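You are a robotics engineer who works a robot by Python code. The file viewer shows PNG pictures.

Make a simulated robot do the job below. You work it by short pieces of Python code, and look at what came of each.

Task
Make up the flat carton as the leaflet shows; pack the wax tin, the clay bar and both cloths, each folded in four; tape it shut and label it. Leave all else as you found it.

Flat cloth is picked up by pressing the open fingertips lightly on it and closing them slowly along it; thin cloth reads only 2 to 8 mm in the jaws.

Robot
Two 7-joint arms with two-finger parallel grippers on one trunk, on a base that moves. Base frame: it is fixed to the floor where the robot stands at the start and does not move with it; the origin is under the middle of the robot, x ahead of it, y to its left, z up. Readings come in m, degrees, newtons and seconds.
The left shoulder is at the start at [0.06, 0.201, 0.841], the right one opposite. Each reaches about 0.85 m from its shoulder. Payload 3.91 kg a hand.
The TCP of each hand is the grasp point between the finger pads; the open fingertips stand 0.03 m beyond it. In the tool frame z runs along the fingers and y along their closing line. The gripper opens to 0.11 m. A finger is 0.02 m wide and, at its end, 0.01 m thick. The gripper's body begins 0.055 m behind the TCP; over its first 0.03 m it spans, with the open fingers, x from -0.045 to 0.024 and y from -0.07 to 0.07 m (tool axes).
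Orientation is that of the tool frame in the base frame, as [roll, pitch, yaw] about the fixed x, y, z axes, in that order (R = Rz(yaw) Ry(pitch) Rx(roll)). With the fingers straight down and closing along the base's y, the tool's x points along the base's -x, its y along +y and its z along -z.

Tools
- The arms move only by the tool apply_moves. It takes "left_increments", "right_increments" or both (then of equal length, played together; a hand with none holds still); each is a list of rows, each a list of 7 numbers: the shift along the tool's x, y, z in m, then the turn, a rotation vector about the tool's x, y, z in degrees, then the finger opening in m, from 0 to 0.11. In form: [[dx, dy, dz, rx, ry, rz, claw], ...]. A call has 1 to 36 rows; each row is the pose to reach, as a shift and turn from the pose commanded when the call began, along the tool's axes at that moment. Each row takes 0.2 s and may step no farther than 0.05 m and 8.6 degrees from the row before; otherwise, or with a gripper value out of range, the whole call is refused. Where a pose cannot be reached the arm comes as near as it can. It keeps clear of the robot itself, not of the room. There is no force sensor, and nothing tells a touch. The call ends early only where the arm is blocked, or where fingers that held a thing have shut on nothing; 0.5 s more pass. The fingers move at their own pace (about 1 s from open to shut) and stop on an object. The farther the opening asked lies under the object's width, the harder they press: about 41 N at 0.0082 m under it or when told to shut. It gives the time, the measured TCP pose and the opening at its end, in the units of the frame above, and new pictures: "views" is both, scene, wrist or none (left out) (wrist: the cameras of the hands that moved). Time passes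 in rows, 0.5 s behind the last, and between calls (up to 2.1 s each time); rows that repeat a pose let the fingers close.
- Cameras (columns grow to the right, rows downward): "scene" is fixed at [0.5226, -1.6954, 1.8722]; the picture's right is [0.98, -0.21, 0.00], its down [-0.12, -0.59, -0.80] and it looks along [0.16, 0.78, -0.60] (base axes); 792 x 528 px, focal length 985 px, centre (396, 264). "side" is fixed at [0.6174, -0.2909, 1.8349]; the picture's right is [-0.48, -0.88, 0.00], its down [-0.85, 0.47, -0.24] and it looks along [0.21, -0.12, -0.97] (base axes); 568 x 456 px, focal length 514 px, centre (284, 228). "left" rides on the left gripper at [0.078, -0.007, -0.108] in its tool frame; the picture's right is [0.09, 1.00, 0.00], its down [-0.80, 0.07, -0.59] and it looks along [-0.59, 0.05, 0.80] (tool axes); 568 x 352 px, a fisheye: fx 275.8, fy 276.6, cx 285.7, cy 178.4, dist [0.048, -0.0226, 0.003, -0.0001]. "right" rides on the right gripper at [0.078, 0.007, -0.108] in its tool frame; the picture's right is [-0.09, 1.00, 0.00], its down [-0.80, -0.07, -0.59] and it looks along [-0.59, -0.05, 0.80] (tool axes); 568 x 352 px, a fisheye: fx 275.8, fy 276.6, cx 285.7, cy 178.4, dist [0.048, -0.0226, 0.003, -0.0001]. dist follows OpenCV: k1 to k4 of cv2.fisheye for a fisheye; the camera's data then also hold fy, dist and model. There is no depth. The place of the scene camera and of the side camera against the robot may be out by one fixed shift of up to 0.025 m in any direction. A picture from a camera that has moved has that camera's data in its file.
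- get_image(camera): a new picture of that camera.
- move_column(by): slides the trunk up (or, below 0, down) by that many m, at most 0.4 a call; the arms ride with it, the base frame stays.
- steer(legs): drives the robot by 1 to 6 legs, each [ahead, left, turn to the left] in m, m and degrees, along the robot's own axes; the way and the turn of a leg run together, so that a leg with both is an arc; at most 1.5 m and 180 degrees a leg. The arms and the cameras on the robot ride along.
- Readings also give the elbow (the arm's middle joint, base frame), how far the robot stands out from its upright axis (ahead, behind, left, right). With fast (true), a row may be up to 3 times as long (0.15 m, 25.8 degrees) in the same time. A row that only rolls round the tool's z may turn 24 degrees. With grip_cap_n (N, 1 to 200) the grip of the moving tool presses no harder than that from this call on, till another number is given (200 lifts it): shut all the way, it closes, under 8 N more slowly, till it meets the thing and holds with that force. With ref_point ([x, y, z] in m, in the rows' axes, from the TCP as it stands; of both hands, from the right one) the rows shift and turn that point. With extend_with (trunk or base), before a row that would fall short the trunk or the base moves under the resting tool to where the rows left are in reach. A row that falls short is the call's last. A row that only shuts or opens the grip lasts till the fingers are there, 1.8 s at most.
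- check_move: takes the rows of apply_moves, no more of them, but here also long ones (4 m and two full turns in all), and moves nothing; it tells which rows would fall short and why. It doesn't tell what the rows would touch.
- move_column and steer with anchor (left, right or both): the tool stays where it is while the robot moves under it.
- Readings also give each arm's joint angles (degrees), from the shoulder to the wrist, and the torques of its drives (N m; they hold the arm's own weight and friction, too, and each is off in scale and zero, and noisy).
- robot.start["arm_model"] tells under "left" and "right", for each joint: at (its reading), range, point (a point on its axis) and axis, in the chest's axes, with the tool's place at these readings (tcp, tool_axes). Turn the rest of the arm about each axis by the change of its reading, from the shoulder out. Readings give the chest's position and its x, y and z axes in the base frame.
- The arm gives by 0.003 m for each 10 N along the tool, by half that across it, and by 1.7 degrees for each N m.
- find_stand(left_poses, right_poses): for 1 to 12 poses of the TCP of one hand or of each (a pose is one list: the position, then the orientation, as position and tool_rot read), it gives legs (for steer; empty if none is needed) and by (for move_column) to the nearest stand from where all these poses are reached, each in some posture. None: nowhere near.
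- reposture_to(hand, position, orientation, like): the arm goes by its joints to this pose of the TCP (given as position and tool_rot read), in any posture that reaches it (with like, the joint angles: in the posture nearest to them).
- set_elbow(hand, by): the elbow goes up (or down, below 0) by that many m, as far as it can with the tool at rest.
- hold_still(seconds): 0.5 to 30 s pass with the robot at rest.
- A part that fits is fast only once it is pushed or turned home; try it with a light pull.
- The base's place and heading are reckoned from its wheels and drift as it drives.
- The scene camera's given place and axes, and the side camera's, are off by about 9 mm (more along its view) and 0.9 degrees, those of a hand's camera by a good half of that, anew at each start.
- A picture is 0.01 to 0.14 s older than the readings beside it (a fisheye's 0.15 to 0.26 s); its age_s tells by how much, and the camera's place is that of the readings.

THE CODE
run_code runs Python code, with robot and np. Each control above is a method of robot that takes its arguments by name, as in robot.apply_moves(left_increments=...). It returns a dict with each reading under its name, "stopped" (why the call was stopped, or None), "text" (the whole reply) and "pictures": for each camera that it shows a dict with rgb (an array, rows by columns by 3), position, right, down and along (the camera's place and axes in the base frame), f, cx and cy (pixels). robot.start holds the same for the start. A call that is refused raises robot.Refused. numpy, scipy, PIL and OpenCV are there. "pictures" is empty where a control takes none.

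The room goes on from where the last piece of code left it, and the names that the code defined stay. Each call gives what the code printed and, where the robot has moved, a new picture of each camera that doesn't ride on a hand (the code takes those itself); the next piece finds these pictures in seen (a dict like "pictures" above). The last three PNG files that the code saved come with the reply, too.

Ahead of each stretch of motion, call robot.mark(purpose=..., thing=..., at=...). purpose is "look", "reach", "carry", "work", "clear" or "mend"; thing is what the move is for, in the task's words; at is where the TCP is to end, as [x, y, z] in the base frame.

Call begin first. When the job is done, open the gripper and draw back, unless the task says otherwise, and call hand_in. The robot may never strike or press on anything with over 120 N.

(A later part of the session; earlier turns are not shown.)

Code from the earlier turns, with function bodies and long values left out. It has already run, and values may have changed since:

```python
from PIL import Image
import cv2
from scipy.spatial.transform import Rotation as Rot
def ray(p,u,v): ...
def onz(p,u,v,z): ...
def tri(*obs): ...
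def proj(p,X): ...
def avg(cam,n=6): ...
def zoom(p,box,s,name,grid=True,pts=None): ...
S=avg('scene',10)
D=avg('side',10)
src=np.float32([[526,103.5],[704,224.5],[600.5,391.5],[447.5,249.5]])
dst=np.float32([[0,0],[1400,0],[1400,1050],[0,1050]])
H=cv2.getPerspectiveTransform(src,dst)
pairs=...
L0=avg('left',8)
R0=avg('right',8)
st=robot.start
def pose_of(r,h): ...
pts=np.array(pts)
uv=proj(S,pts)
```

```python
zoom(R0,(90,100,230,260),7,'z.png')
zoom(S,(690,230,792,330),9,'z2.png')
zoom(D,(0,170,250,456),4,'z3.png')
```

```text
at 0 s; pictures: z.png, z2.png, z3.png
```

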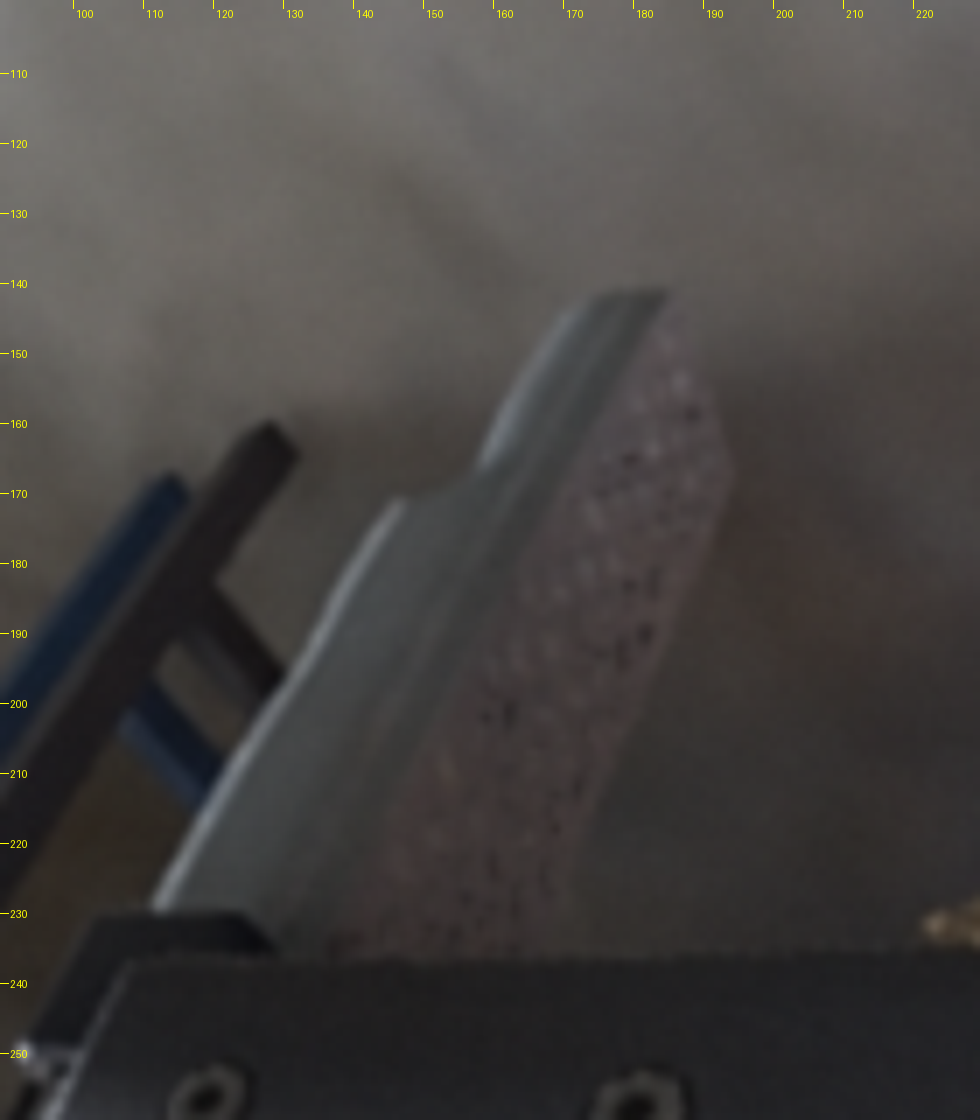

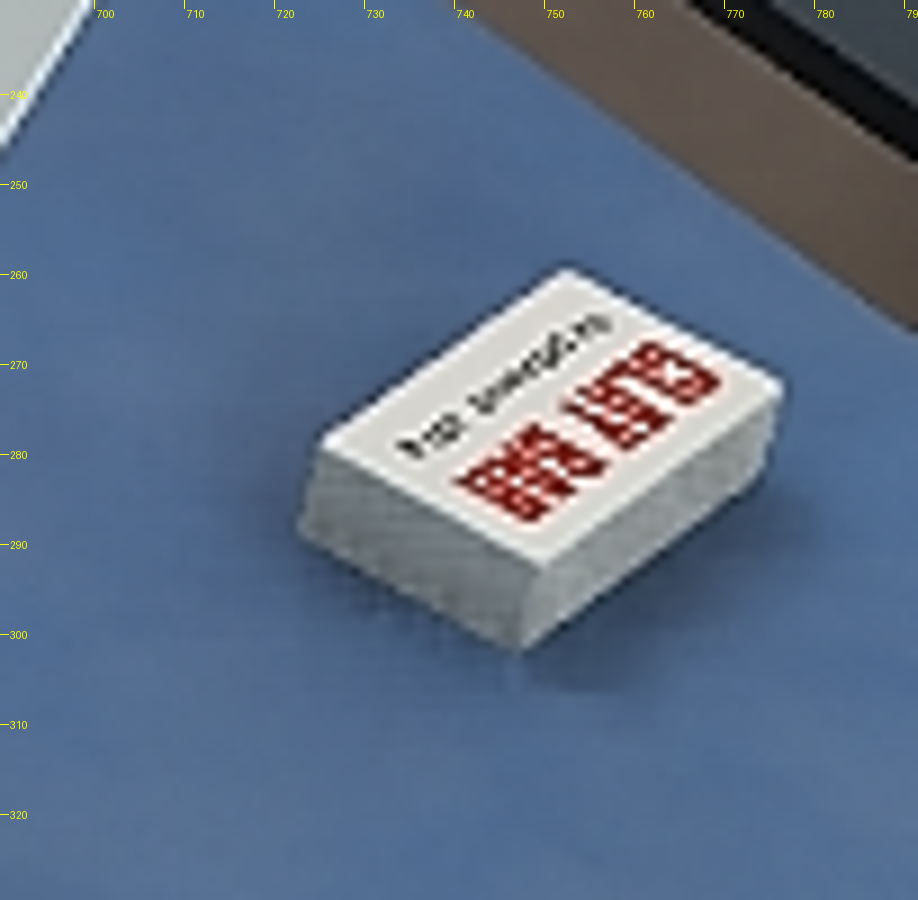

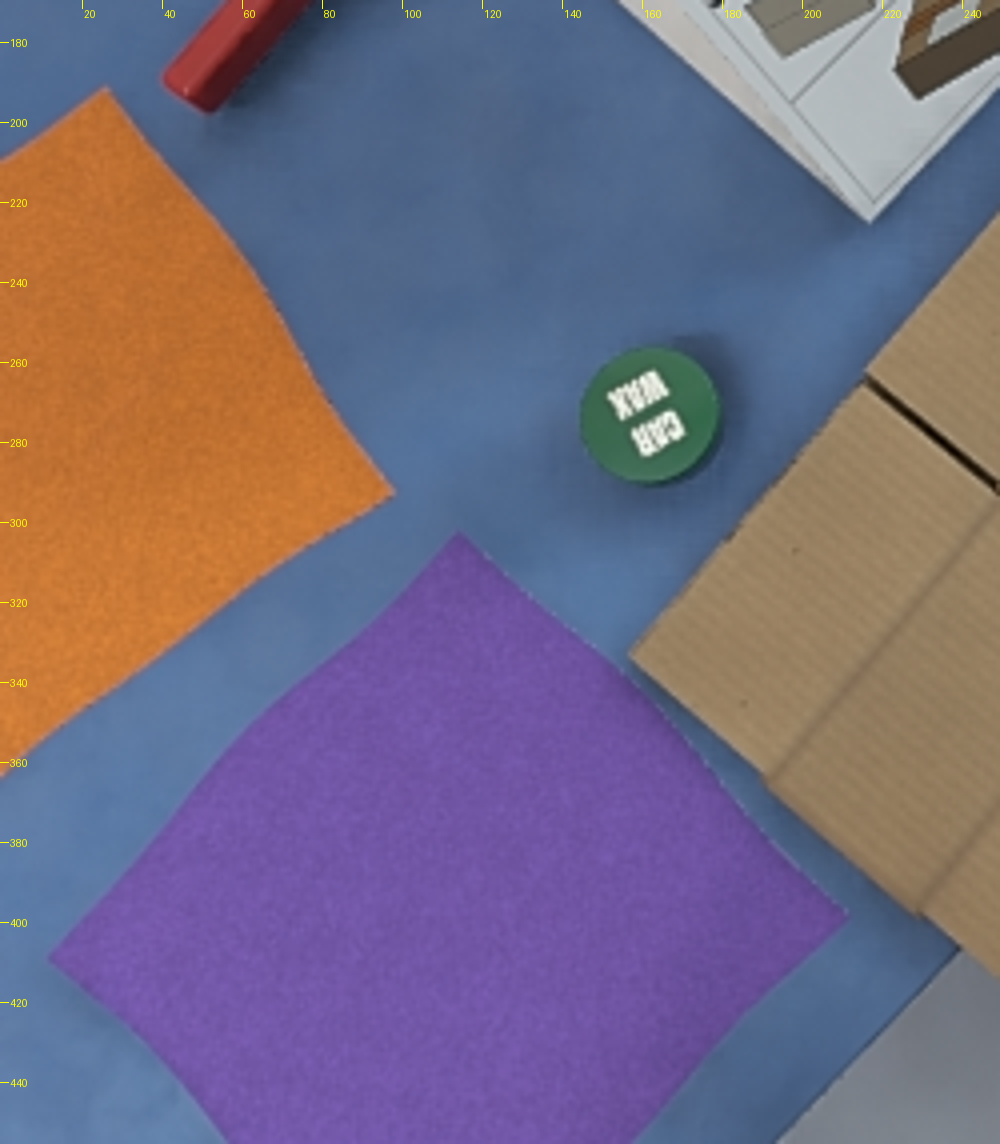

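```python
from scipy.optimize import least_squares
def corr_fixed(p,c):
    q=dict(p);Rm=Rot.from_rotvec(c[3:6]).as_matrix()
    q['position']=np.array(p['position'])+c[:3]
    for k in('right','down','along'): q[k]=Rm@np.array(p[k])
    return q
def corr_hand(p,c):
    # correction in the camera's own axes
    q=dict(p);A=np.stack([p['right'],p['down'],p['along']],1)
    q['position']=np.array(p['position'])+A@c[:3]
    B=A@Rot.from_rotvec(c[3:6]).as_matrix()
    q['right'],q['down'],q['along']=B.T
    return q
pL,RL=pose_of(st,'left');pR,RR=pose_of(st,'right')
def tp(p,R,v): return p+R@np.array(v)
known=[('S',tp(pL,RL,[.01,-.064,.03]),(196.5,145.5)),('S',tp(pL,RL,[-.01,-.064,.03]),(206.8,144.7)),
('S',tp(pR,RR,[.01,-.064,.03]),(112.3,235.2)),('S',tp(pR,RR,[-.01,-.064,.03]),(125,233.8)),('S',tp(pR,RR,[-.01,.055,.03]),(126,192.5)),
('L',tp(pL,RL,[.01,-.055,.03]),(183.5,117)),('L',tp(pL,RL,[-.01,-.055,.03]),(186.5,146)),('L',tp(pL,RL,[.01,.055,.03]),(382.5,133)),('L',tp(pL,RL,[-.01,.055,.03]),(374.3,160.5)),
('R',tp(pR,RR,[.01,.055,.03]),(379.5,124)),('R',tp(pR,RR,[-.01,.055,.03]),(376,153.5)),('R',tp(pR,RR,[.01,-.055,.03]),(186.5,140.5)),('R',tp(pR,RR,[-.01,-.055,.03]),(194.5,168)),
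('R',tp(pL,RL,[-.01,-.064,.03]),(516.5,208.5)),('R',tp(pL,RL,[.01,-.064,.03]),(522,198))]
obs={
'c_nearL':{'S':(223.5,243),'D':(267.5,427.5),'L':(60.5,102),'R':(371,178.5)},
'c_farL':{'S':(351.5,197),'D':(156.5,333)},
'c_farR':{'S':(490.5,314),'D':(295,170),'L':(41,280)},
'c_nearR':{'S':(348,380),'D':(403,252.5)},
'slot_near_in':{'S':(313.5,273.5),'D':(288,324.5),'L':(30,197.5)},
'slot_far_in':{'S':(361.5,254.5),'D':(249.5,292)},
'slot_near_out':{'S':(269,291),'D':(324,353),'R':(260.5,223)},
'slot_far_out':{'S':(402,239),'D':(215.5,263.5)},
'Rn':{'S':(397,358.5),'D':(368,224.5)},
'Rf':{'S':(447,335.5),'D':(329.5,194.5)},
'Ln':{'S':(267.5,227),'D':(229,397.5),'L':(101.5,164.5)},
'Lf':{'S':(311,210.5),'D':(190.5,364.5)},
'tin':{'S':(408,200.3),'D':(161.5,273)},
'purp_nearR':{'S':(273,219),'D':(211.7,397.5)},
'purp_farR':{'S':(395.5,181),'D':(114,302.3)},
'purp_farL':{'S':(331.5,123.5),'D':(11.5,409),'R':(512,248)},
'purp_nearL':{'S':(216.5,156),'L':(356.5,112.7),'R':(532,164)},
'or_nearR':{'S':(409.5,173.5),'D':(98,292.3)},
'or_nearL':{'S':(362,113),'R':(508.5,265)},
'leafL':{'S':(446.5,249.5),'D':(217,225)},
'leafR':{'S':(600.5,391.5),'D':(347.5,89)},
'leafTL':{'S':(525.5,103),'D':(129.5,125)},
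'clay':{'S':(725,278.3),'D':(205.5,16)},
}
del obs['clay']
ontable={'purp_nearR':.002,'purp_farR':.002,'purp_farL':.002,'purp_nearL':.002,'or_nearR':.002,'or_nearL':.002,'leafL':.002,'leafR':.002}
names=list(obs)
C0={'S':S,'D':D,'L':L0,'R':R0}
X0=np.array([tri(*[(C0[c],*uv) for c,uv in obs[n].items()])[0] for n in names])
def cams(x):
    sh=x[24:27]
    a=x[0:6].copy();a[:3]+=sh;b=x[6:12].copy();b[:3]+=sh
    return {'S':corr_fixed(S,a),'D':corr_fixed(D,b),'L':corr_hand(L0,x[12:18]),'R':corr_hand(R0,x[18:24])}
def res(x):
    C=cams(x);X=x[28:].reshape(-1,3);r=[]
    for c,P3,uv in known: r+=list((proj(C[c],P3)[0]-uv)/(0.7 if c=='S' else 1.2))
    for i,n in enumerate(names):
        for c,uv in obs[n].items(): r+=list((proj(C[c],X[i])[0]-uv)/0.7)
        if n in ontable: r.append((X[i,2]-x[27]-ontable[n])/.0015)
    for k in(0,6): r+=list(x[k:k+3]/.006)+list(x[k+3:k+6]/.009)
    for k in(12,18): r+=list(x[k:k+3]/.003)+list(x[k+3:k+6]/.006)
    r+=list(x[24:27]/.013)
    return np.array(r)
sol=least_squares(res,np.r_[np.zeros(27),.8,X0.ravel()],x_scale=.01,loss='soft_l1')
x=sol.x;print(np.sqrt(np.mean(sol.fun**2)),np.abs(sol.fun).max())
print(x[:28].round(4))
cov=np.linalg.inv(sol.jac.T@sol.jac);print('sd z',np.sqrt(cov[27,27]))
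W=dict(zip(names,x[28:].reshape(-1,3)))
for n in names: print(n,W[n])
CAL={'scene':np.r_[x[:3]+x[24:27],x[3:6]],'side':np.r_[x[6:9]+x[24:27],x[9:12]],'left':x[12:18].copy(),'right':x[18:24].copy()}
ZT=x[27]
C=cams(x);Sc=C['S'];Dc=C['D']
e=[onz(Sc,151.3,91,ZT),onz(Sc,252.5,232,ZT),onz(Sc,358.5,381,ZT),onz(Dc,239,406.5,ZT),onz(Dc,395.5,245,ZT),onz(Dc,568,69,ZT),onz(Sc,453,23.5,ZT)]
for q in e: print(q)
```

```text
0.5976170268794443 2.47101383919869
[ 0.0031 -0.0016  0.0036 -0.0078 -0.0033  0.0031 -0.0007  0.0001 -0.0024 -0.0044  0.0003  0.0018  0.0021  0.0023  0.0062  0.0026 -0.002   0.0062
 -0.0001 -0.0028  0.0022 -0.0086  0.0055  0.0058  0.0144 -0.0082  0.0043  0.7969]
sd z 0.002135934128642828
c_nearL [ 0.5331 -0.2111  0.8041]
c_farL [ 0.7897 -0.1042  0.8032]
c_farR [ 0.9565 -0.5076  0.8101]
c_nearR [ 0.6958 -0.6153  0.8096]
slot_near_in [ 0.6804 -0.3408  0.8109]
slot_far_in [ 0.7734 -0.3028  0.8104]
slot_near_out [ 0.5987 -0.3762  0.8112]
slot_far_out [ 0.8564 -0.2689  0.8091]
Rn [ 0.7802 -0.5828  0.8096]
Rf [ 0.8726 -0.5448  0.8091]
Ln [ 0.6151 -0.1742  0.8033]
Lf [ 0.7042 -0.1369  0.8043]
tin [ 0.8888 -0.1665  0.8231]
purp_nearR [ 0.6299 -0.1447  0.7993]
purp_farR [ 0.8872 -0.0546  0.7981]
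purp_farL [0.7947 0.2007 0.7981]
purp_nearL [0.5366 0.1085 0.7993]
or_nearR [ 0.9209 -0.0343  0.7985]
or_nearL [0.8704 0.2334 0.799 ]
leafL [ 0.9308 -0.3074  0.8003]
leafR [ 1.0747 -0.7069  0.7989]
leafTL [ 1.0753 -0.2562  1.0605]
[0.4074 0.4362 0.7969]
[ 0.5876 -0.1753  0.7969]
[ 0.7137 -0.6078  0.7969]
[ 0.5902 -0.1832  0.7969]
[ 0.7169 -0.6138  0.7969]
[ 0.8782 -1.173   0.7969]
[1.193  0.6681 0.7969]
at 0 s; pictures: none, as the robot has not moved
```

```python
TH=np.radians(16.3)
RT=Rot.from_euler('z',TH).as_matrix()
def toT(X): return np.array(X,float)@RT
def frT(X): return np.array(X,float)@RT.T
for n in names: print(n,toT(W[n]))
print('edge',[toT(q)[:2] for q in e])
for n,uv,z in [('roll',(91.5,112.5),.056),('roller',(145.7,90.3),.056),('blade',(133.2,90),.056),('h_end1',(40,189.5),.043),('h_end2',(46,193),.043),('h_end_low',(52,198),.013),('h_st1',(81.5,141.7),.043),('h_st2',(87.5,146),.043),('h_st_low',(94.5,152.5),.013),('pl1',(72,146),.003),('pl2',(91.5,160),.003),('rollL',(65.3,114),.056),('rollR',(117.5,110),.056),('or_farR',(25.7,191.3),0.002),('stand',(151,167),0.002)]:
    print(n,toT(onz(Dc,*uv,ZT+z)))
for n,uv,z in [('clay',(725,278.3),.022),('clay',(752.5,259),.022),('clay',(776.5,272),.022),('clay',(749.5,292.3),.022),('clayb',(747,302),0),('clayb',(722.5,288.5),0),('or_farL',(472.5,92.5),.002),('disp',(343.5,75.3),0),('disp',(386.3,69),0),('disp',(330.5,55),0),('stand',(689.5,349),0)]:
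    print(n,toT(onz(Sc,*uv,ZT+z)))
def topview(p,z,u0,u1,v0,v1,s,name=None):
    # image: up = +u, left = +v
    us=np.arange(u1,u0,-1/s);vs=np.arange(v1,v0,-1/s)
    U,V=np.meshgrid(us,vs,indexing='ij')
    X=frT(np.stack([U.ravel(),V.ravel(),np.full(U.size,z)],1))
    uv=proj(p,X).astype(np.float32).reshape(*U.shape,2)
    im=cv2.remap(p['rgb'],uv[...,0],uv[...,1],cv2.INTER_CUBIC)
    im=Image.fromarray(im)
    from PIL import ImageDraw
    d=ImageDraw.Draw(im)
    stp=.1 if s<1500 else .05 if s<3000 else .02
    for u in np.arange(np.ceil(u0/stp)*stp,u1,stp):
        d.text((2,(u1-u)*s-5),'%.2f'%u,fill=(255,255,0))
        for v in np.arange(np.ceil(v0/stp)*stp,v1,stp):
            X_,Y_=(v1-v)*s,(u1-u)*s
            d.line([(X_-3,Y_),(X_+3,Y_)],fill=(255,255,0));d.line([(X_,Y_-3),(X_,Y_+3)],fill=(255,255,0))
    for v in np.arange(np.ceil(v0/stp)*stp,v1,stp): d.text(((v1-v)*s-12,2),'%.2f'%v,fill=(255,255,0))
    if name: im.save(name)
    return im
topview(Dc,ZT,.3,1.4,-1.4,.1,900,'z.png')
topview(Sc,ZT,.3,1.4,-1.3,.4,800,'z2.png');
```

```text
c_nearL [ 0.4524 -0.3522  0.8041]
c_farL [ 0.7287 -0.3217  0.8032]
c_farR [ 0.7756 -0.7556  0.8101]
c_nearR [ 0.4951 -0.7859  0.8096]
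slot_near_in [ 0.5574 -0.518   0.8109]
slot_far_in [ 0.6573 -0.5077  0.8104]
slot_near_out [ 0.469  -0.5292  0.8112]
slot_far_out [ 0.7465 -0.4985  0.8091]
Rn [ 0.5853 -0.7784  0.8096]
Rf [ 0.6846 -0.7678  0.8091]
Ln [ 0.5415 -0.3399  0.8033]
Lf [ 0.6375 -0.329   0.8043]
tin [ 0.8064 -0.4093  0.8231]
purp_nearR [ 0.564  -0.3156  0.7993]
purp_farR [ 0.8362 -0.3014  0.7981]
purp_farL [ 0.8191 -0.0304  0.7981]
purp_nearL [ 0.5455 -0.0465  0.7993]
or_nearR [ 0.8742 -0.2914  0.7985]
or_nearL [ 0.9009 -0.0202  0.799 ]
leafL [ 0.8071 -0.5563  0.8003]
leafR [ 0.8331 -0.9802  0.7989]
leafTL [ 0.9602 -0.5477  1.0605]
edge [array([0.5134, 0.3044]), array([ 0.5148, -0.3332]), array([ 0.5145, -0.7837]), array([ 0.5151, -0.3415]), array([ 0.5158, -0.7904]), array([ 0.5136, -1.3723]), array([1.3325, 0.3064])]
roll [ 1.1551 -0.5323  0.8529]
roller [ 1.1141 -0.6465  0.8529]
blade [ 1.1332 -0.6282  0.8529]
h_end1 [ 1.1047 -0.349   0.8399]
h_end2 [ 1.0902 -0.353   0.8399]
h_end_low [ 1.0898 -0.3516  0.8099]
h_st1 [ 1.1266 -0.4757  0.8399]
h_st2 [ 1.1103 -0.4784  0.8399]
h_st_low [ 1.1059 -0.4799  0.8099]
pl1 [ 1.1576 -0.4552  0.7999]
pl2 [ 1.1028 -0.4644  0.7999]
rollL [ 1.1909 -0.4913  0.8529]
rollR [ 1.1212 -0.5745  0.8529]
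or_farR [ 1.1468 -0.3203  0.7989]
stand [ 1.0012 -0.5446  0.7989]
clay [ 1.1816 -0.8732  0.8189]
clay [ 1.2643 -0.854   0.8189]
clay [ 1.2744 -0.9018  0.8189]
clay [ 1.1916 -0.922   0.8189]
clayb [ 1.1925 -0.9219  0.7969]
clayb [ 1.181  -0.8741  0.7969]
or_farL [ 1.1728 -0.0518  0.7989]
disp [0.9458 0.1697 0.7969]
disp [1.0525 0.1519 0.7969]
disp [0.9649 0.2844 0.7969]
stand [ 1.0234 -0.968   0.7969]
at 0 s; pictures: z.png, z2.png
```

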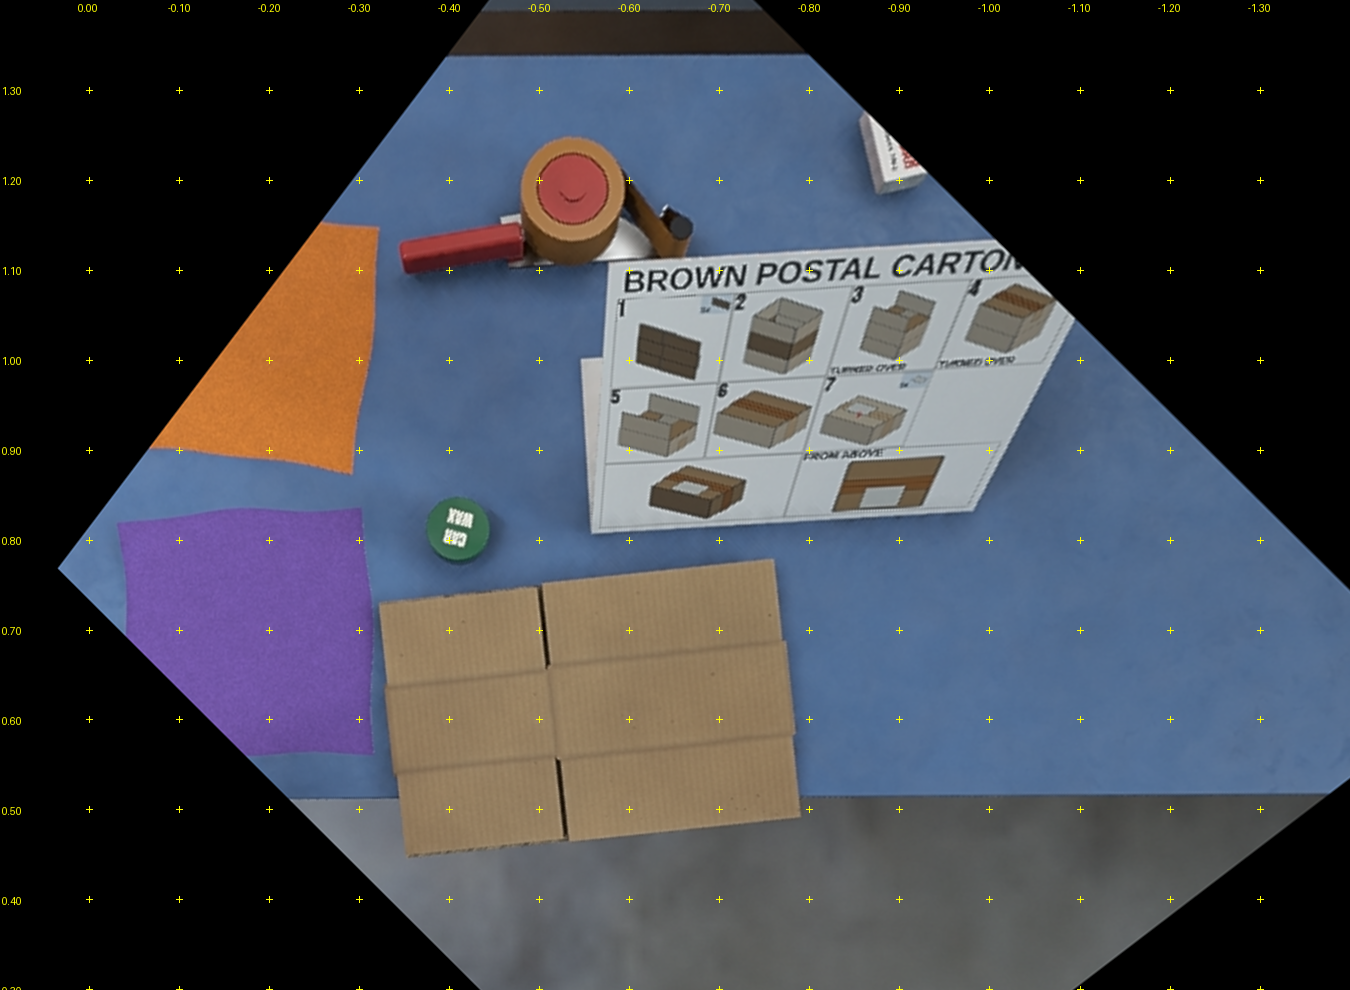

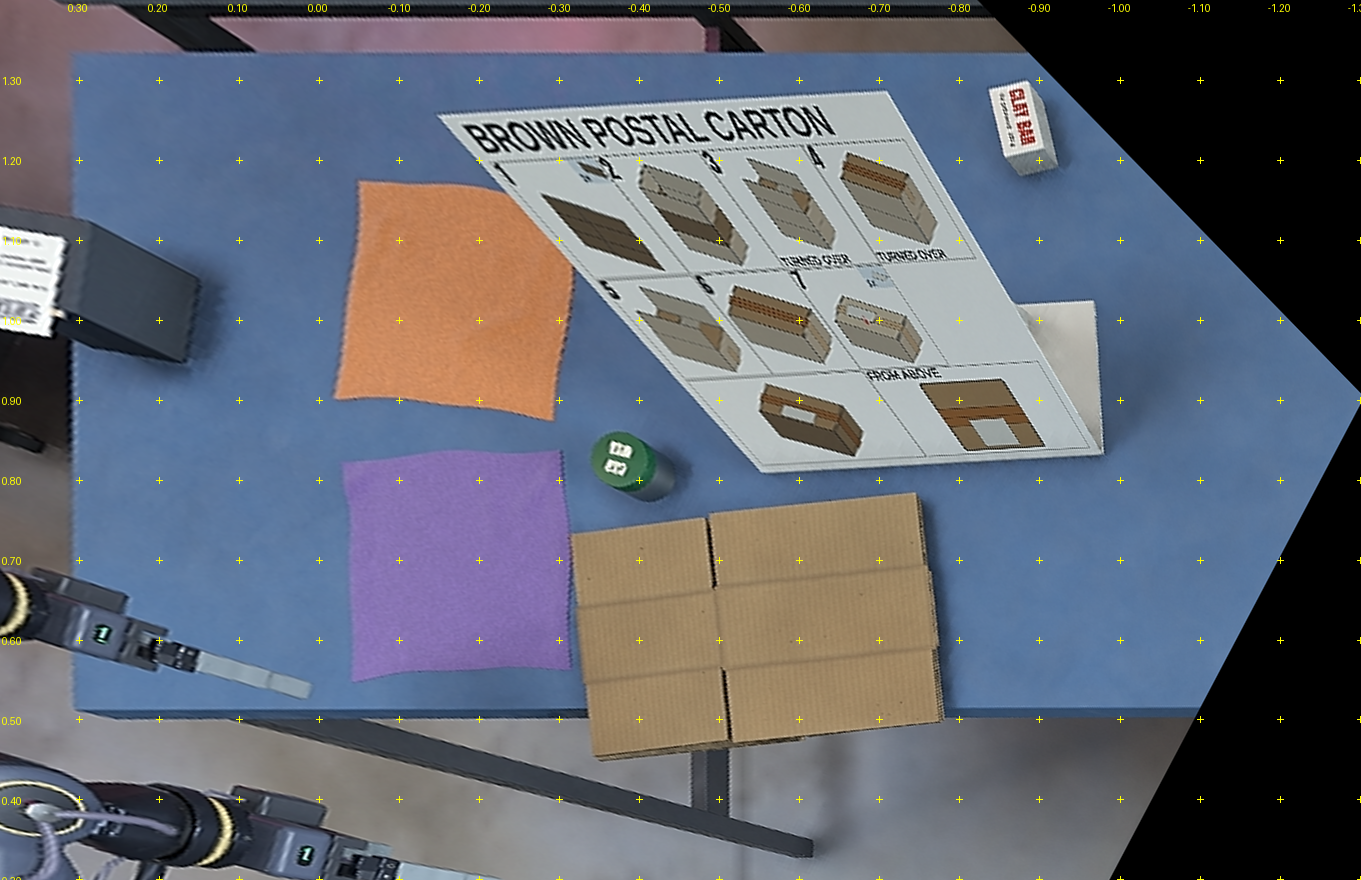

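```python
AM=robot.start['arm_model']
def rv(ax,a):
    K=np.array([[0,-ax[2],ax[1]],[ax[2],0,-ax[0]],[-ax[1],ax[0],0]])
    return np.eye(3)+np.sin(a)*K+(1-np.cos(a))*K@K
ARM={}
for h in('left','right'):
    m=AM[h];ax=np.array(m['axis']);ax/=np.linalg.norm(ax,axis=1)[:,None]
    Rt=np.array(m['tool_axes']).T;U,_,Vt=np.linalg.svd(Rt)
    ARM[h]=dict(q0=np.array(m['at']),lim=np.array(m['range']),pt=np.array(m['point']),ax=ax,tcp=np.array(m['tcp']),R=U@Vt)
def fk(h,q):
    A=ARM[h];R=np.eye(3);t=np.zeros(3);ps=[];axs=[]
    for i in range(7):
        ps.append(R@A['pt'][i]+t);axs.append(R@A['ax'][i])
        Ri=rv(A['ax'][i],np.radians(q[i]-A['q0'][i]))
        t=t+R@(A['pt'][i]-Ri@A['pt'][i]);R=R@Ri
    return R@A['tcp']+t,R@A['R'],np.array(ps),np.array(axs)
def ik(h,p,R,q,it=60,null=0.0):
    q=np.array(q,float);lim=ARM[h]['lim']
    for k in range(it):
        pp,RR_,ps,axs=fk(h,q)
        e=np.r_[p-pp,0.3*Rot.from_matrix(R@RR_.T).as_rotvec()]
        if np.linalg.norm(e)<2e-4 and k>(8 if null else 0): break
        J=np.vstack([np.cross(axs,pp-ps).T,0.3*axs.T])
        act=np.ones(7)
        for _ in range(3):
            Jw=J*act
            Ji=Jw.T@np.linalg.inv(Jw@Jw.T+1e-4*np.eye(6))
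            dq=np.degrees(Ji@e)
            if null and k<it-10:
                g=-((q-lim.mean(1))/(np.ptp(lim,axis=1)/2))**3*null
                dq+=(np.eye(7)-Ji@Jw)@g*act
            bad=((q+dq>lim[:,1]-2)&(dq>0)&(q>lim[:,1]-2.5))|((q+dq<lim[:,0]+2)&(dq<0)&(q<lim[:,0]+2.5))
            if not (bad&(act>0)).any(): break
            act[bad]=0
        m=np.abs(dq).max()
        if m>15: dq*=15/m
        q=np.clip(q+dq,lim[:,0]+2,lim[:,1]-2)
    pp,RR_,ps,axs=fk(h,q)
    e=np.r_[p-pp,0.3*Rot.from_matrix(R@RR_.T).as_rotvec()]
    return q,np.linalg.norm(e),ps
def Rz(d): return Rot.from_euler('z',d,degrees=True).as_matrix()
def Ry(d): return Rot.from_euler('y',d,degrees=True).as_matrix()
def Rx(d): return Rot.from_euler('x',d,degrees=True).as_matrix()
DOWN=np.diag([-1.,1,-1])
def ikT(h,p,R,stand,q,**k):
    # stand=(u,v,heading rel. table,chest z); p,R in table frame
    Rc=Rz(stand[2]);c=np.array([stand[0],stand[1],stand[3]])
    q,e,ps=ik(h,Rc.T@(np.array(p)-c),Rc.T@R,q,**k)
    return q,e,ps@Rc.T+c
def eul(R): return list(Rot.from_matrix(R).as_euler('xyz',degrees=True))
for nm,p,R in [('gun',[1.11,-.42,.83],Rz(-82)@DOWN),('gun2',[1.11,-.42,.83],Rz(98)@DOWN),('clay',[1.228,-.888,.82],Rz(13)@DOWN),('clay45',[1.228,-.888,.82],Rz(13)@Ry(-50)@DOWN)]:
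    for h in('left','right'):
        r=robot.find_stand(**{h+'_poses':[list(frT(p))+eul(RT@R)]})
        print(nm,h,r['text'])
zoom(S,(0,0,260,528),2.5,'z.png')
```

```text
gun left legs: [[0.6, -0.15, 0.0], [0.0, 0.0, -15.0]]
by: 0.3
gun right legs: [[0.6, 0.0, 0.0], [0.0, 0.0, 15.0]]
by: 0.3
gun2 left legs: [[0.6, -0.15, 0.0], [0.0, 0.0, -15.0]]
by: 0.3
gun2 right legs: [[0.6, 0.0, 0.0], [0.0, 0.0, 15.0]]
by: 0.3
clay left legs: [[0.825, -0.75, 0.0]]
by: 0.3
clay right legs: [[0.675, -0.525, 0.0], [0.0, 0.0, 60.0]]
by: 0.3
clay45 left legs: [[0.675, -0.675, 0.0], [0.0, 0.0, -15.0]]
by: 0.0
clay45 right legs: [[0.675, -0.375, 0.0], [0.0, 0.0, 30.0]]
by: 0.3
at 0 s; pictures: scene, side, z.png
```

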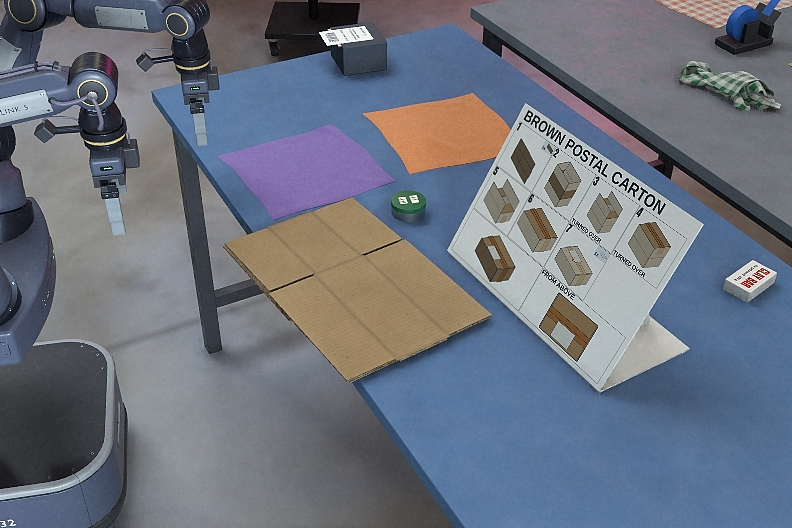

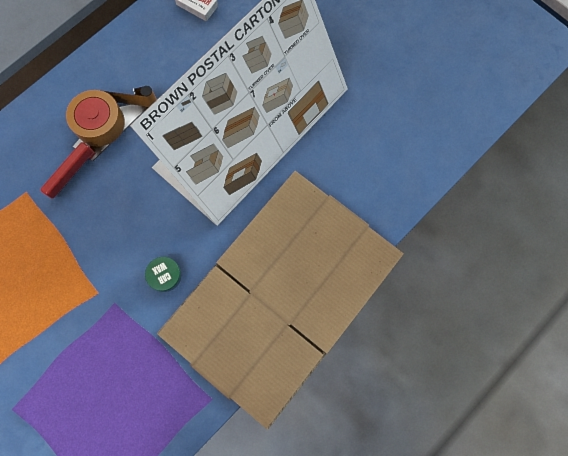

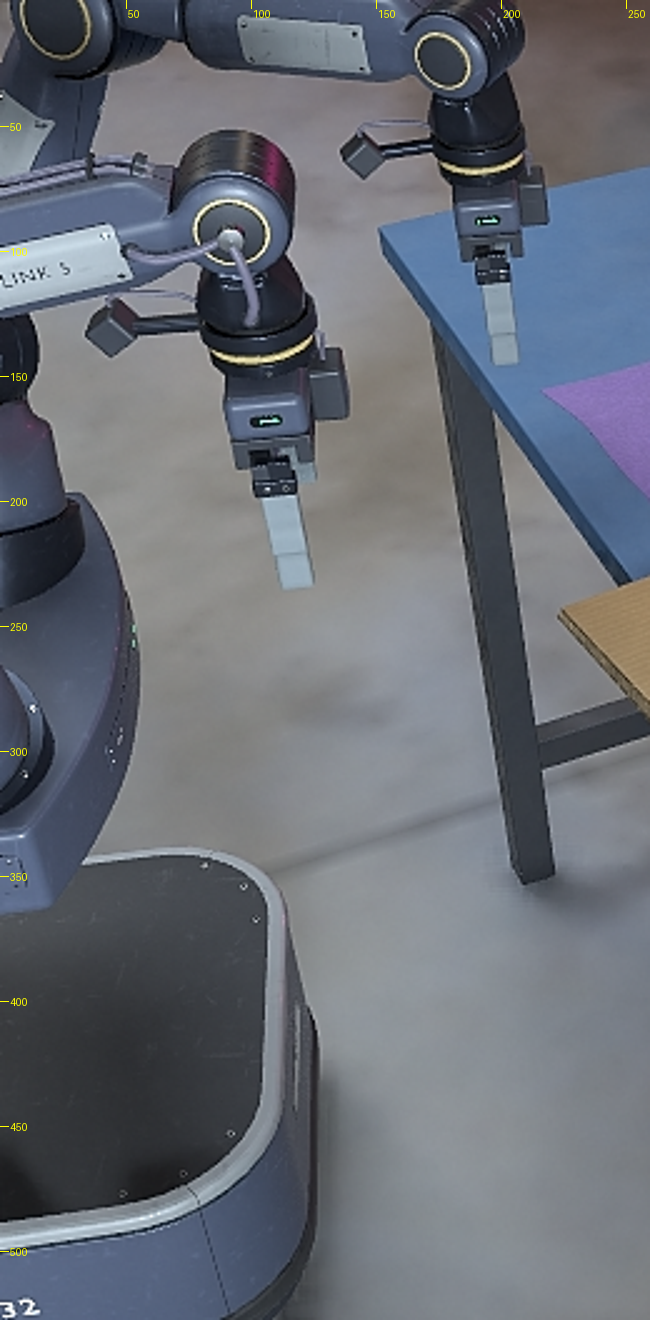

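```python
from scipy.spatial.transform import Slerp
def interp(p0,R0,p1,R1,n):
    s=Slerp([0,1],Rot.from_matrix([R0,R1]))
    return [(p0+(p1-p0)*t,s(t).as_matrix()) for t in np.linspace(0,1,n+1)[1:]]
def simpath(h,poses,stand,q,verbose=False,n=6):
    out=[];Rc=Rz(stand[2]);c=np.array([stand[0],stand[1],stand[3]])
    p,R,_,_=fk(h,q);p=Rc@p+c;R=Rc@R
    for P1,R1 in poses:
        P1=np.array(P1,float);em=0
        for pp,RR_ in interp(p,R,P1,R1,n):
            q,e,ps=ikT(h,pp,RR_,stand,q,null=3.0,it=30);em=max(em,e)
        p,R=P1,R1
        lim=ARM[h]['lim'];mar=np.minimum(q-lim[:,0],lim[:,1]-q).min()
        out.append((em,mar,q.copy(),ps[3]))
        if verbose: print(h,P1.round(3),'err %.4f'%em,'mar %.0f'%mar,q.round(0),'elb',ps[3].round(2))
    return out
KZ=Rz(6.1)
Lp=[([.59,-.31,.83],KZ@Rx(-45)@Rz(-90)@DOWN),([.42,-.33,.95],KZ@Ry(-78)@DOWN),([.48,-.345,.89],KZ@Ry(-78)@DOWN),([.55,-.345,1.03],KZ@Ry(-30)@DOWN),([.63,-.345,1.06],Ry(12)@DOWN)]
Rp=[([.635,-.785,.83],KZ@Rz(90)@DOWN),([.61,-.56,.98],KZ@Rx(-20)@Rz(90)@DOWN),([.42,-.62,.95],KZ@Ry(-78)@DOWN),([.51,-.6,.89],KZ@Ry(-78)@DOWN),([.57,-.6,1.03],KZ@Ry(-30)@DOWN),([.63,-.6,1.06],Ry(12)@DOWN)]
print(Lp[0][1],Rp[1][1])
for stand in [(0.0,-.52,3,.95),(0.05,-.52,3,1.05),(0.05,-.52,3,1.14),(-0.05,-.52,3,1.05)]:
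    print(stand)
    simpath('left',Lp,stand,ARM['left']['q0'],True);simpath('right',Rp,stand,ARM['right']['q0'],True)
```

```text
[[-0.0751  0.9943  0.0751]
 [ 0.7031  0.1063 -0.7031]
 [-0.7071 -0.     -0.7071]] [[ 0.0999 -0.9943  0.0363]
 [-0.9344 -0.1063 -0.3401]
 [ 0.342  -0.     -0.9397]]
(0.0, -0.52, 3, 0.95)
left [ 0.59 -0.31  0.83] err 0.0000 mar 50 [ 25.  55.  27.  65.   4.  65. -97.] elb [ 0.29 -0.13  1.09]
left [ 0.42 -0.33  0.95] err 0.0000 mar 4 [ 44.  43.  75. 148.  31. -86. -64.] elb [ 0.2  -0.07  1.13]
left [ 0.48  -0.345  0.89 ] err 0.0000 mar 15 [ 26.  48.  45. 137.  18. -84. -52.] elb [ 0.26 -0.12  1.13]
left [ 0.55  -0.345  1.03 ] err 0.0000 mar 41 [  18.   31.   57.   86.  116.  -70. -131.] elb [ 0.21 -0.16  1.2 ]
left [ 0.63  -0.345  1.06 ] err 0.0530 mar 2 [ -14.   57.    8.   20.  155. -113. -170.] elb [ 0.32 -0.3   1.15]
right [ 0.635 -0.785  0.83 ] err 0.0000 mar 43 [  9.  53.   7.  55. -27.  72. -90.] elb [ 0.34 -0.82  1.13]
right [ 0.61 -0.56  0.98] err 0.0000 mar 14 [-27.  60.  -4.  34. -34. 101. -71.] elb [ 0.33 -0.64  1.15]
right [ 0.42 -0.62  0.95] err 0.0001 mar 3 [ -41.   19.  -16.  149. -151.   64.  158.] elb [ 0.15 -0.75  1.28]
right [ 0.51 -0.6   0.89] err 0.0001 mar 2 [  -7.   39.   11.  133. -162.   72.  150.] elb [ 0.28 -0.77  1.2 ]
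right [ 0.57 -0.6   1.03] err 0.0001 mar 57 [ -8.  26.  21.  83. -44.  58.  36.] elb [ 0.22 -0.79  1.24]
right [ 0.63 -0.6   1.06] err 0.0445 mar 2 [-20.  58. -14.  20.  -5. 113.  14.] elb [ 0.34 -0.67  1.15]
(0.05, -0.52, 3, 1.05)
left [ 0.59 -0.31  0.83] err 0.0000 mar 58 [  35.   60.   31.   78.   -3.   51. -102.] elb [ 0.33 -0.09  1.15]
left [ 0.42 -0.33  0.95] err 0.0286 mar 2 [  46.   83.   52.  150.  -11. -110.  -81.] elb [ 0.32 -0.06  1.  ]
left [ 0.48  -0.345  0.89 ] err 0.0157 mar 12 [  40.   79.   40.  140.  -12. -102.  -66.] elb [ 0.34 -0.08  1.04]
left [ 0.55  -0.345  1.03 ] err 0.0000 mar 45 [  31.   37.   67.  107.  101.  -65. -113.] elb [ 0.26 -0.11  1.27]
left [ 0.63  -0.345  1.06 ] err 0.0001 mar 2 [   3.   62.   55.   39.  121. -113. -156.] elb [ 0.39 -0.23  1.2 ]
right [ 0.635 -0.785  0.83 ] err 0.0000 mar 61 [ 14.  53.   5.  74. -30.  54. -85.] elb [ 0.39 -0.83  1.22]
right [ 0.61 -0.56  0.98] err 0.0000 mar 34 [-26.  54.  -2.  65. -35.  81. -57.] elb [ 0.36 -0.66  1.28]
right [ 0.42 -0.62  0.95] err 0.0286 mar 2 [-71.  74. -38. 150.  36. -78.  33.] elb [ 0.21 -0.46  1.24]
right [ 0.51 -0.6   0.89] err 0.0128 mar 16 [-56.  79. -40. 136.  26. -79.  29.] elb [ 0.29 -0.47  1.21]
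right [ 0.57 -0.6   1.03] err 0.0000 mar 47 [-60.  33. -52. 105.   1.  28.   9.] elb [ 0.21 -0.66  1.37]
right [ 0.63 -0.6   1.06] err 0.0000 mar 15 [-28.  56. -35.  44.  10. 100.   9.] elb [ 0.36 -0.65  1.27]
(0.05, -0.52, 3, 1.14)
left [ 0.59 -0.31  0.83] err 0.0000 mar 45 [  38.   73.   34.   72.  -12.   48. -104.] elb [ 0.34 -0.08  1.16]
left [ 0.42 -0.33  0.95] err 0.0000 mar 7 [ 70. 102.  38. 145. -40. -93. -94.] elb [ 0.2  -0.04  0.97]
left [ 0.48  -0.345  0.89 ] err 0.0000 mar 20 [ 56.  98.  35. 129. -34. -92. -76.] elb [ 0.27 -0.06  1.  ]
left [ 0.55  -0.345  1.03 ] err 0.0000 mar 39 [  34.   51.   65.  113.   82.  -65. -102.] elb [ 0.3  -0.09  1.29]
left [ 0.63  -0.345  1.06 ] err 0.0000 mar 11 [  11.   67.   59.   51.  116. -104. -151.] elb [ 0.4  -0.2   1.24]
right [ 0.635 -0.785  0.83 ] err 0.0000 mar 54 [ 16.  64.   5.  71. -34.  46. -84.] elb [ 0.42 -0.83  1.25]
right [ 0.61 -0.56  0.98] err 0.0000 mar 45 [-24.  61.  -4.  69. -36.  70. -52.] elb [ 0.39 -0.65  1.34]
right [ 0.42 -0.62  0.95] err 0.0000 mar 7 [ -44.   88.  -20.  145.   36. -107.   27.] elb [ 0.35 -0.49  1.23]
right [ 0.51 -0.6   0.89] err 0.0000 mar 25 [-45.  93. -31. 125.  31. -88.  27.] elb [ 0.34 -0.47  1.21]
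right [ 0.57 -0.6   1.03] err 0.0000 mar 41 [-48.  40. -41. 111.  -0.  12.  11.] elb [ 0.26 -0.65  1.44]
right [ 0.63 -0.6   1.06] err 0.0000 mar 29 [-25.  58. -28.  54.   6.  86.  10.] elb [ 0.38 -0.65  1.35]
(-0.05, -0.52, 3, 1.05)
left [ 0.59 -0.31  0.83] err 0.0000 mar 43 [  24.   74.   29.   45.   -4.   67. -100.] elb [ 0.29 -0.15  1.09]
left [ 0.42 -0.33  0.95] err 0.0000 mar 14 [ 46.  71.  58. 138.   1. -90. -75.] elb [ 0.21 -0.05  1.07]
left [ 0.48  -0.345  0.89 ] err 0.0000 mar 29 [ 34.  72.  41. 123.  -2. -84. -60.] elb [ 0.25 -0.1   1.09]
left [ 0.55  -0.345  1.03 ] err 0.0000 mar 47 [  18.   45.   52.   85.  104.  -63. -125.] elb [ 0.22 -0.15  1.25]
left [ 0.63  -0.345  1.06 ] err 0.0521 mar 2 [  -7.   72.   57.   11.  107. -113. -170.] elb [ 0.32 -0.3   1.16]
right [ 0.635 -0.785  0.83 ] err 0.0000 mar 33 [ 11.  72.   7.  35. -28.  72. -94.] elb [ 0.34 -0.8   1.13]
right [ 0.61 -0.56  0.98] err 0.0001 mar 19 [-22.  75.  -4.  22. -34.  96. -73.] elb [ 0.32 -0.62  1.17]
right [ 0.42 -0.62  0.95] err 0.0000 mar 12 [-48.  56. -38. 140.  15. -76.  13.] elb [ 0.2  -0.58  1.3 ]
right [ 0.51 -0.6   0.89] err 0.0000 mar 33 [-38.  68. -34. 119.  15. -70.  12.] elb [ 0.26 -0.57  1.24]
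right [ 0.57 -0.6   1.03] err 0.0000 mar 69 [-43.  43. -43.  83.   8.  36.   1.] elb [ 0.19 -0.64  1.34]
right [ 0.63 -0.6   1.06] err 0.0404 mar 2 [-14.  74. -18.   4.  -0. 113.  11.] elb [ 0.33 -0.66  1.17]
at 0 s; pictures: none, as the robot has not moved
```

```python
# registration: true world (start frame) = OFF_R @ reported + OFF_t
REG={'R':np.eye(3),'t':np.zeros(3)}
def rep2T(p): return toT(REG['R']@np.array(p,float)+REG['t'])
def T2rep(p): return REG['R'].T@(frT(p)-REG['t'])
def rep2T_R(R): return RT.T@REG['R']@R
def T2rep_R(R): return REG['R'].T@RT@R
LAST={'r':robot.start}
CMD={}
def sync(r,hands=('left','right')):
    for h in hands:
        p,R=pose_of(r,h);g=CMD[h][2] if h in CMD else r[h+'_grip_width']
        CMD[h]=[p,R,g]
sync(robot.start)
def standT(r=None):
    r=r or LAST['r'];x,y,hd=r['robot x, y, heading']
    p=rep2T([x,y,0]);a=eul(rep2T_R(Rz(hd)))[2]
    return (p[0],p[1],a,r['chest position'][2])
def leg_to(u,v,hd,frm=None):
    s=frm or standT();d=Rz(s[2]).T@np.array([u-s[0],v-s[1],0]);th=np.radians(hd-s[2])
    if abs(th)>1e-4:
        M=np.array([[np.sin(th)/th,-(1-np.cos(th))/th],[(1-np.cos(th))/th,np.sin(th)/th]]);d2=np.linalg.solve(M,d[:2])
    else: d2=d[:2]
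    return [float(d2[0]),float(d2[1]),float(np.degrees(th))]
def show(r=None):
    r=r or LAST['r']
    print('t',r['clock'],'stopped',r['stopped'],'stand',np.round(standT(r),3))
    for h in('left','right'):
        p,R=pose_of(r,h)
        print(' ',h,rep2T(p),'dev',(rep2T(p)-rep2T(CMD[h][0])).round(4),'%.1f'%np.degrees(Rot.from_matrix(R@CMD[h][1].T).magnitude()),'g',r[h+'_grip_width'],'q',np.round(r[h+'_joint angles']).astype(int),'tq',r[h+'_joint torques'])
def drive(*targets,**k):
    legs=[];s=standT()
    for t in targets:
        legs.append(leg_to(*t,frm=s));s=t
    r=robot.steer(legs=legs,**k);LAST['r']=r;sync(r);show(r);return r
def column(by,**k):
    r=robot.move_column(by=by,**k);LAST['r']=r;sync(r);show(r);return r
robot.mark(purpose='reach',thing='flat carton',at=list(T2rep([.59,-.31,.83])))
column(0.28)
r=drive((0.0,-.52,3))
print(r['text'])
```

```text
t 3.9 stopped None stand [  0.001  -0.002 -16.3     1.12 ]
  left [ 0.5034 -0.1103  1.2177] dev [0. 0. 0.] 0.0 g 0.11 q [-34  39  -8  58 -13  93  28] tq [-5.21, -12.09, 0.78, -7.08, -0.06, -0.01, 0.1]
  right [ 0.2689 -0.4142  1.2807] dev [0. 0. 0.] 0.0 g 0.11 q [  0   1   2  80 -20  99  -1] tq [-2.11, -6.35, 2.46, -6.88, -0.01, 0.15, -0.03]
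t 7.2 stopped None stand [-0.002 -0.502  2.1    1.12 ]
  left [ 0.5118 -0.4502  1.2184] dev [0. 0. 0.] 0.0 g 0.11 q [-34  39  -8  58 -13  93  28] tq [-5.0, -11.88, 0.59, -6.86, -0.09, -0.05, 0.11]
  right [ 0.3839 -0.8126  1.2809] dev [0. 0. 0.] 0.0 g 0.11 q [  0   1   2  81 -20  99  -1] tq [-1.78, -6.11, 2.44, -6.9, 0.0, 0.09, 0.01]
clock: 7.2
left_position: [0.6176, -0.2885, 1.2184]
left_tool_rot: [179.9, 0.0, -161.7]
left_grip_width: 0.11
left_joint angles: [-33.9, 38.7, -8.0, 58.0, -12.8, 92.9, 27.8]
left_joint torques: [-5.0, -11.88, 0.59, -6.86, -0.09, -0.05, 0.11]
left_elbow: [0.308, -0.237, 1.409]
right_position: [0.5965, -0.6722, 1.2809]
right_tool_rot: [179.9, -0.2, -162.0]
right_grip_width: 0.11
right_joint angles: [-0.2, 0.6, 2.1, 80.6, -20.3, 99.1, -0.7]
right_joint torques: [-1.78, -6.11, 2.44, -6.9, 0.0, 0.09, 0.01]
right_elbow: [0.3, -0.764, 1.438]
trunk travel left (down, up): [-0.564, 0.026]
robot x, y, heading: [0.1392, -0.4818, 18.4]
stands out: [0.56, 0.29, 0.3, 0.39]
chest position: [0.1428, -0.4827, 1.1201]
chest axes: [[0.9501, 0.3118, -0.0017], [-0.3118, 0.9501, 0.001], [0.0019, -0.0004, 1.0]]
at 7 s; pictures: scene, side
```

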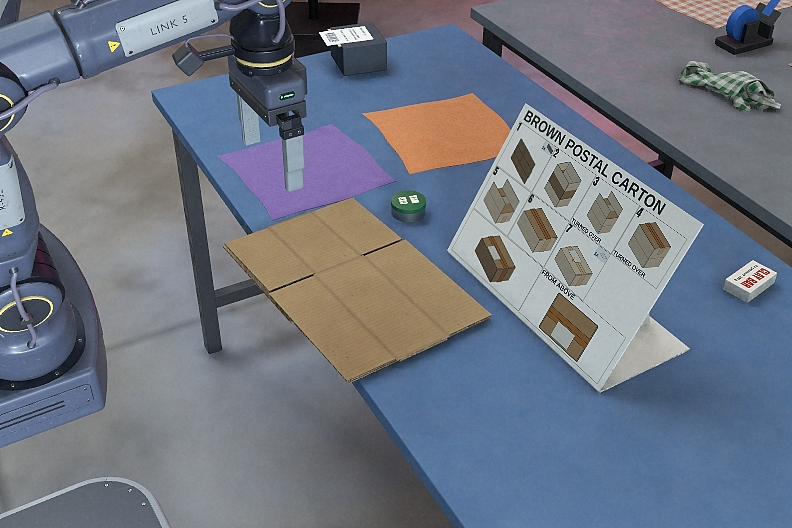

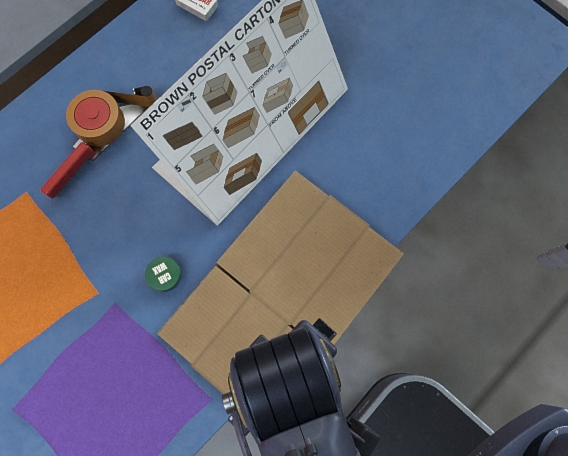

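```python
def curT(h): return rep2T(CMD[h][0]),rep2T_R(CMD[h][1]),CMD[h][2]
def build(left=None,right=None,step=.04,astep=7.5,mins=None,smooth=0):
    W_={h:w for h,w in(('left',left),('right',right)) if w}
    n=max(len(w) for w in W_.values());out={h:[] for h in W_};cur={h:curT(h) for h in W_}
    for i in range(n):
        tg={}
        for h,w in W_.items():
            x=w[i] if i<len(w) and w[i] is not None else (None,None,None)
            x=list(x)+[None]*(3-len(x))
            tg[h]=(np.array(x[0],float) if x[0] is not None else cur[h][0],x[1] if x[1] is not None else cur[h][1],x[2] if x[2] is not None else cur[h][2])
        s_=step[i] if np.ndim(step) else step;a_=astep[i] if np.ndim(astep) else astep
        k=max([1,mins[i] if mins else 1]+[int(np.ceil(max(np.linalg.norm(tg[h][0]-cur[h][0])/s_,np.degrees(Rot.from_matrix(tg[h][1]@cur[h][1].T).magnitude())/a_)-1e-6)) for h in W_])
        for h in W_:
            for j,(p,R) in enumerate(interp(cur[h][0],cur[h][1],tg[h][0],tg[h][1],k)):
                out[h].append((p,R,cur[h][2]+(tg[h][2]-cur[h][2])*(j+1)/k))
            cur[h]=tg[h]
    for _ in range(smooth):
        for h in out:
            o=[curT(h)]+out[h];nw=[]
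            for i in range(1,len(o)-1):
                nw.append(((o[i-1][0]+2*o[i][0]+o[i+1][0])/4,Rot.from_matrix([o[i-1][1],o[i][1],o[i][1],o[i+1][1]]).mean().as_matrix(),o[i][2]))
            out[h]=nw+[o[-1]]
    return out
def rows_of(h,poses):
    p0,R0,_=CMD[h];rows=[]
    for p,R,g in poses:
        rows.append([float(a) for a in list(R0.T@(T2rep(p)-p0))+list(np.degrees(Rot.from_matrix(R0.T@T2rep_R(R)).as_rotvec()))+[min(.11,max(0,g))]])
    return rows
def check(out):
    n=len(next(iter(out.values())));idx=np.unique(np.linspace(0,n-1,min(n,36)).round().astype(int))
    r=robot.check_move(**{h+'_increments':rows_of(h,[o[i] for i in idx]) for h,o in out.items()})
    print(n,'rows:',r['text']);return r
def play(out,quiet=False,**kw):
    n=len(next(iter(out.values())));nc=int(np.ceil(n/36));b=np.linspace(0,n,nc+1).round().astype(int)
    for i in range(nc):
        r=robot.apply_moves(**{h+'_increments':rows_of(h,o[b[i]:b[i+1]]) for h,o in out.items()},**kw)
        LAST['r']=r
        for h,o in out.items():
            p,R,g=o[b[i+1]-1];CMD[h]=[T2rep(p),T2rep_R(R),g]
        if r['stopped']:
            show(r);print(r['text']);sync(r,list(out));raise RuntimeError('stopped: '+str(r['stopped']))
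    if not quiet: show(r)
    return r
def move(left=None,right=None,step=.04,astep=7.5,mins=None,smooth=0,**kw):
    return play(build(left,right,step,astep,mins,smooth),**kw)
def cam(c,n=3):
    p=avg(c,n)
    if c in('left','right'):
        p=corr_hand(p,CAL[c]);q=dict(p);q['position']=rep2T(p['position'])
        for k in('right','down','along'): q[k]=rep2T_R(np.array(p[k]))
    else:
        p=corr_fixed(p,CAL[c]);q=dict(p);q['position']=toT(p['position'])
        for k in('right','down','along'): q[k]=toT(p[k])
    return q   # camera in table frame
def measT(h):
    p,R=pose_of(LAST['r'],h);return rep2T(p),rep2T_R(R),LAST['r'][h+'_grip_width']
def tips(h):
    p,R,g=measT(h)
    return np.array([p+R@np.array([sx,sy*(g/2+t),.03]) for sy in(-1,1) for t in(0,.009) for sx in(-.01,.01)])
A_=KZ@np.array([1.,0,0]);B_=KZ@np.array([0,1.,0]);Z_=np.array([0,0,1.])
FL=np.array([.5895,-.3345,ZT])
RL0=KZ@Rz(-90)@DOWN;RR0=KZ@Rz(90)@DOWN
pl=FL+B_*.022+Z_*.065;pr=FL-B_*(.441+.022)+Z_*.065
out=build([(pl,RL0,.06)],[(pr,RR0,.06)])
check(out)
```

```text
13 rows: every row is in reach
at 7 s; pictures: scene, side
```

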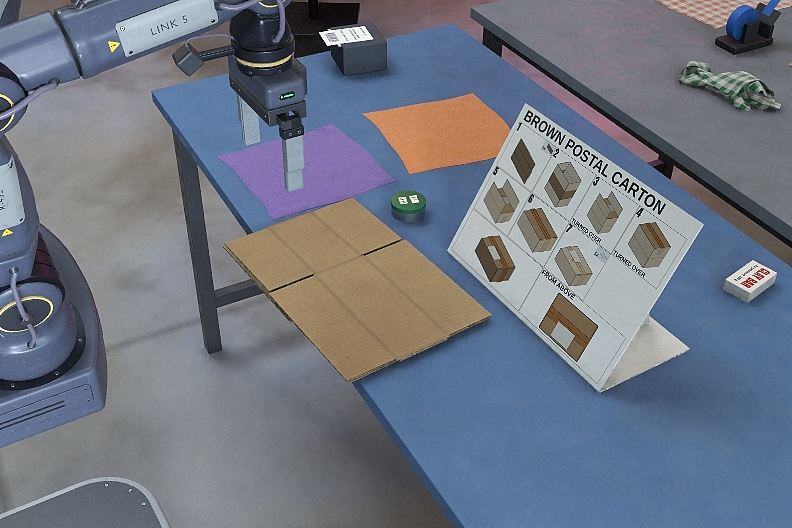

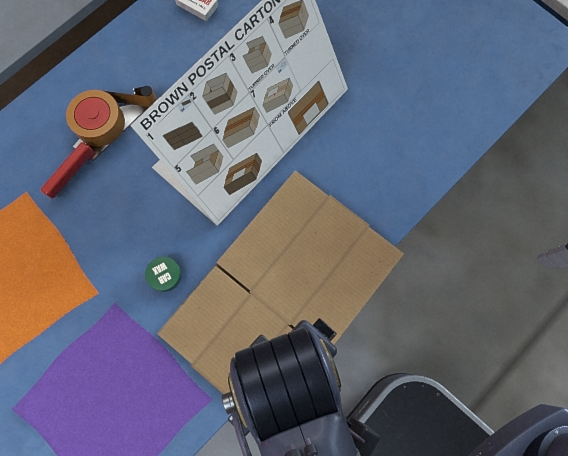

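```python
robot.mark(purpose='reach',thing='flat carton',at=list(T2rep(pl)))
play(out)
S1=cam('scene');D1=cam('side');L1=cam('left');R1=cam('right')
T=np.vstack([tips('left'),tips('right')])
KP=np.array([toT(W[n]) for n in names])
zoom(S1,(200,120,520,420),4,'z.png',pts=proj(S1,T))
zoom(L1,(0,0,568,352),2.5,'z2.png',pts=proj(L1,np.vstack([KP,tips('left')])))
zoom(R1,(0,0,568,352),2.5,'z3.png',pts=proj(R1,np.vstack([KP,tips('right')])))
```

```text
t 11.2 stopped None stand [-0.002 -0.501  2.1    1.12 ]
  left [ 0.5858 -0.3122  0.8631] dev [-0.0013  0.0005  0.0012] 0.2 g 0.0603 q [  2  63   5  70 -31  52 -64] tq [-7.03, -16.31, 1.81, -4.83, -0.07, -0.04, 0.1]
  right [ 0.6374 -0.7942  0.8632] dev [-0.0013  0.0007  0.0013] 0.2 g 0.0601 q [ 16  65   9  55 -32  60 -90] tq [-6.2, -19.91, 2.15, -5.35, -0.1, -0.02, 0.04]
at 11 s; pictures: scene, side, z.png, z2.png, z3.png
```

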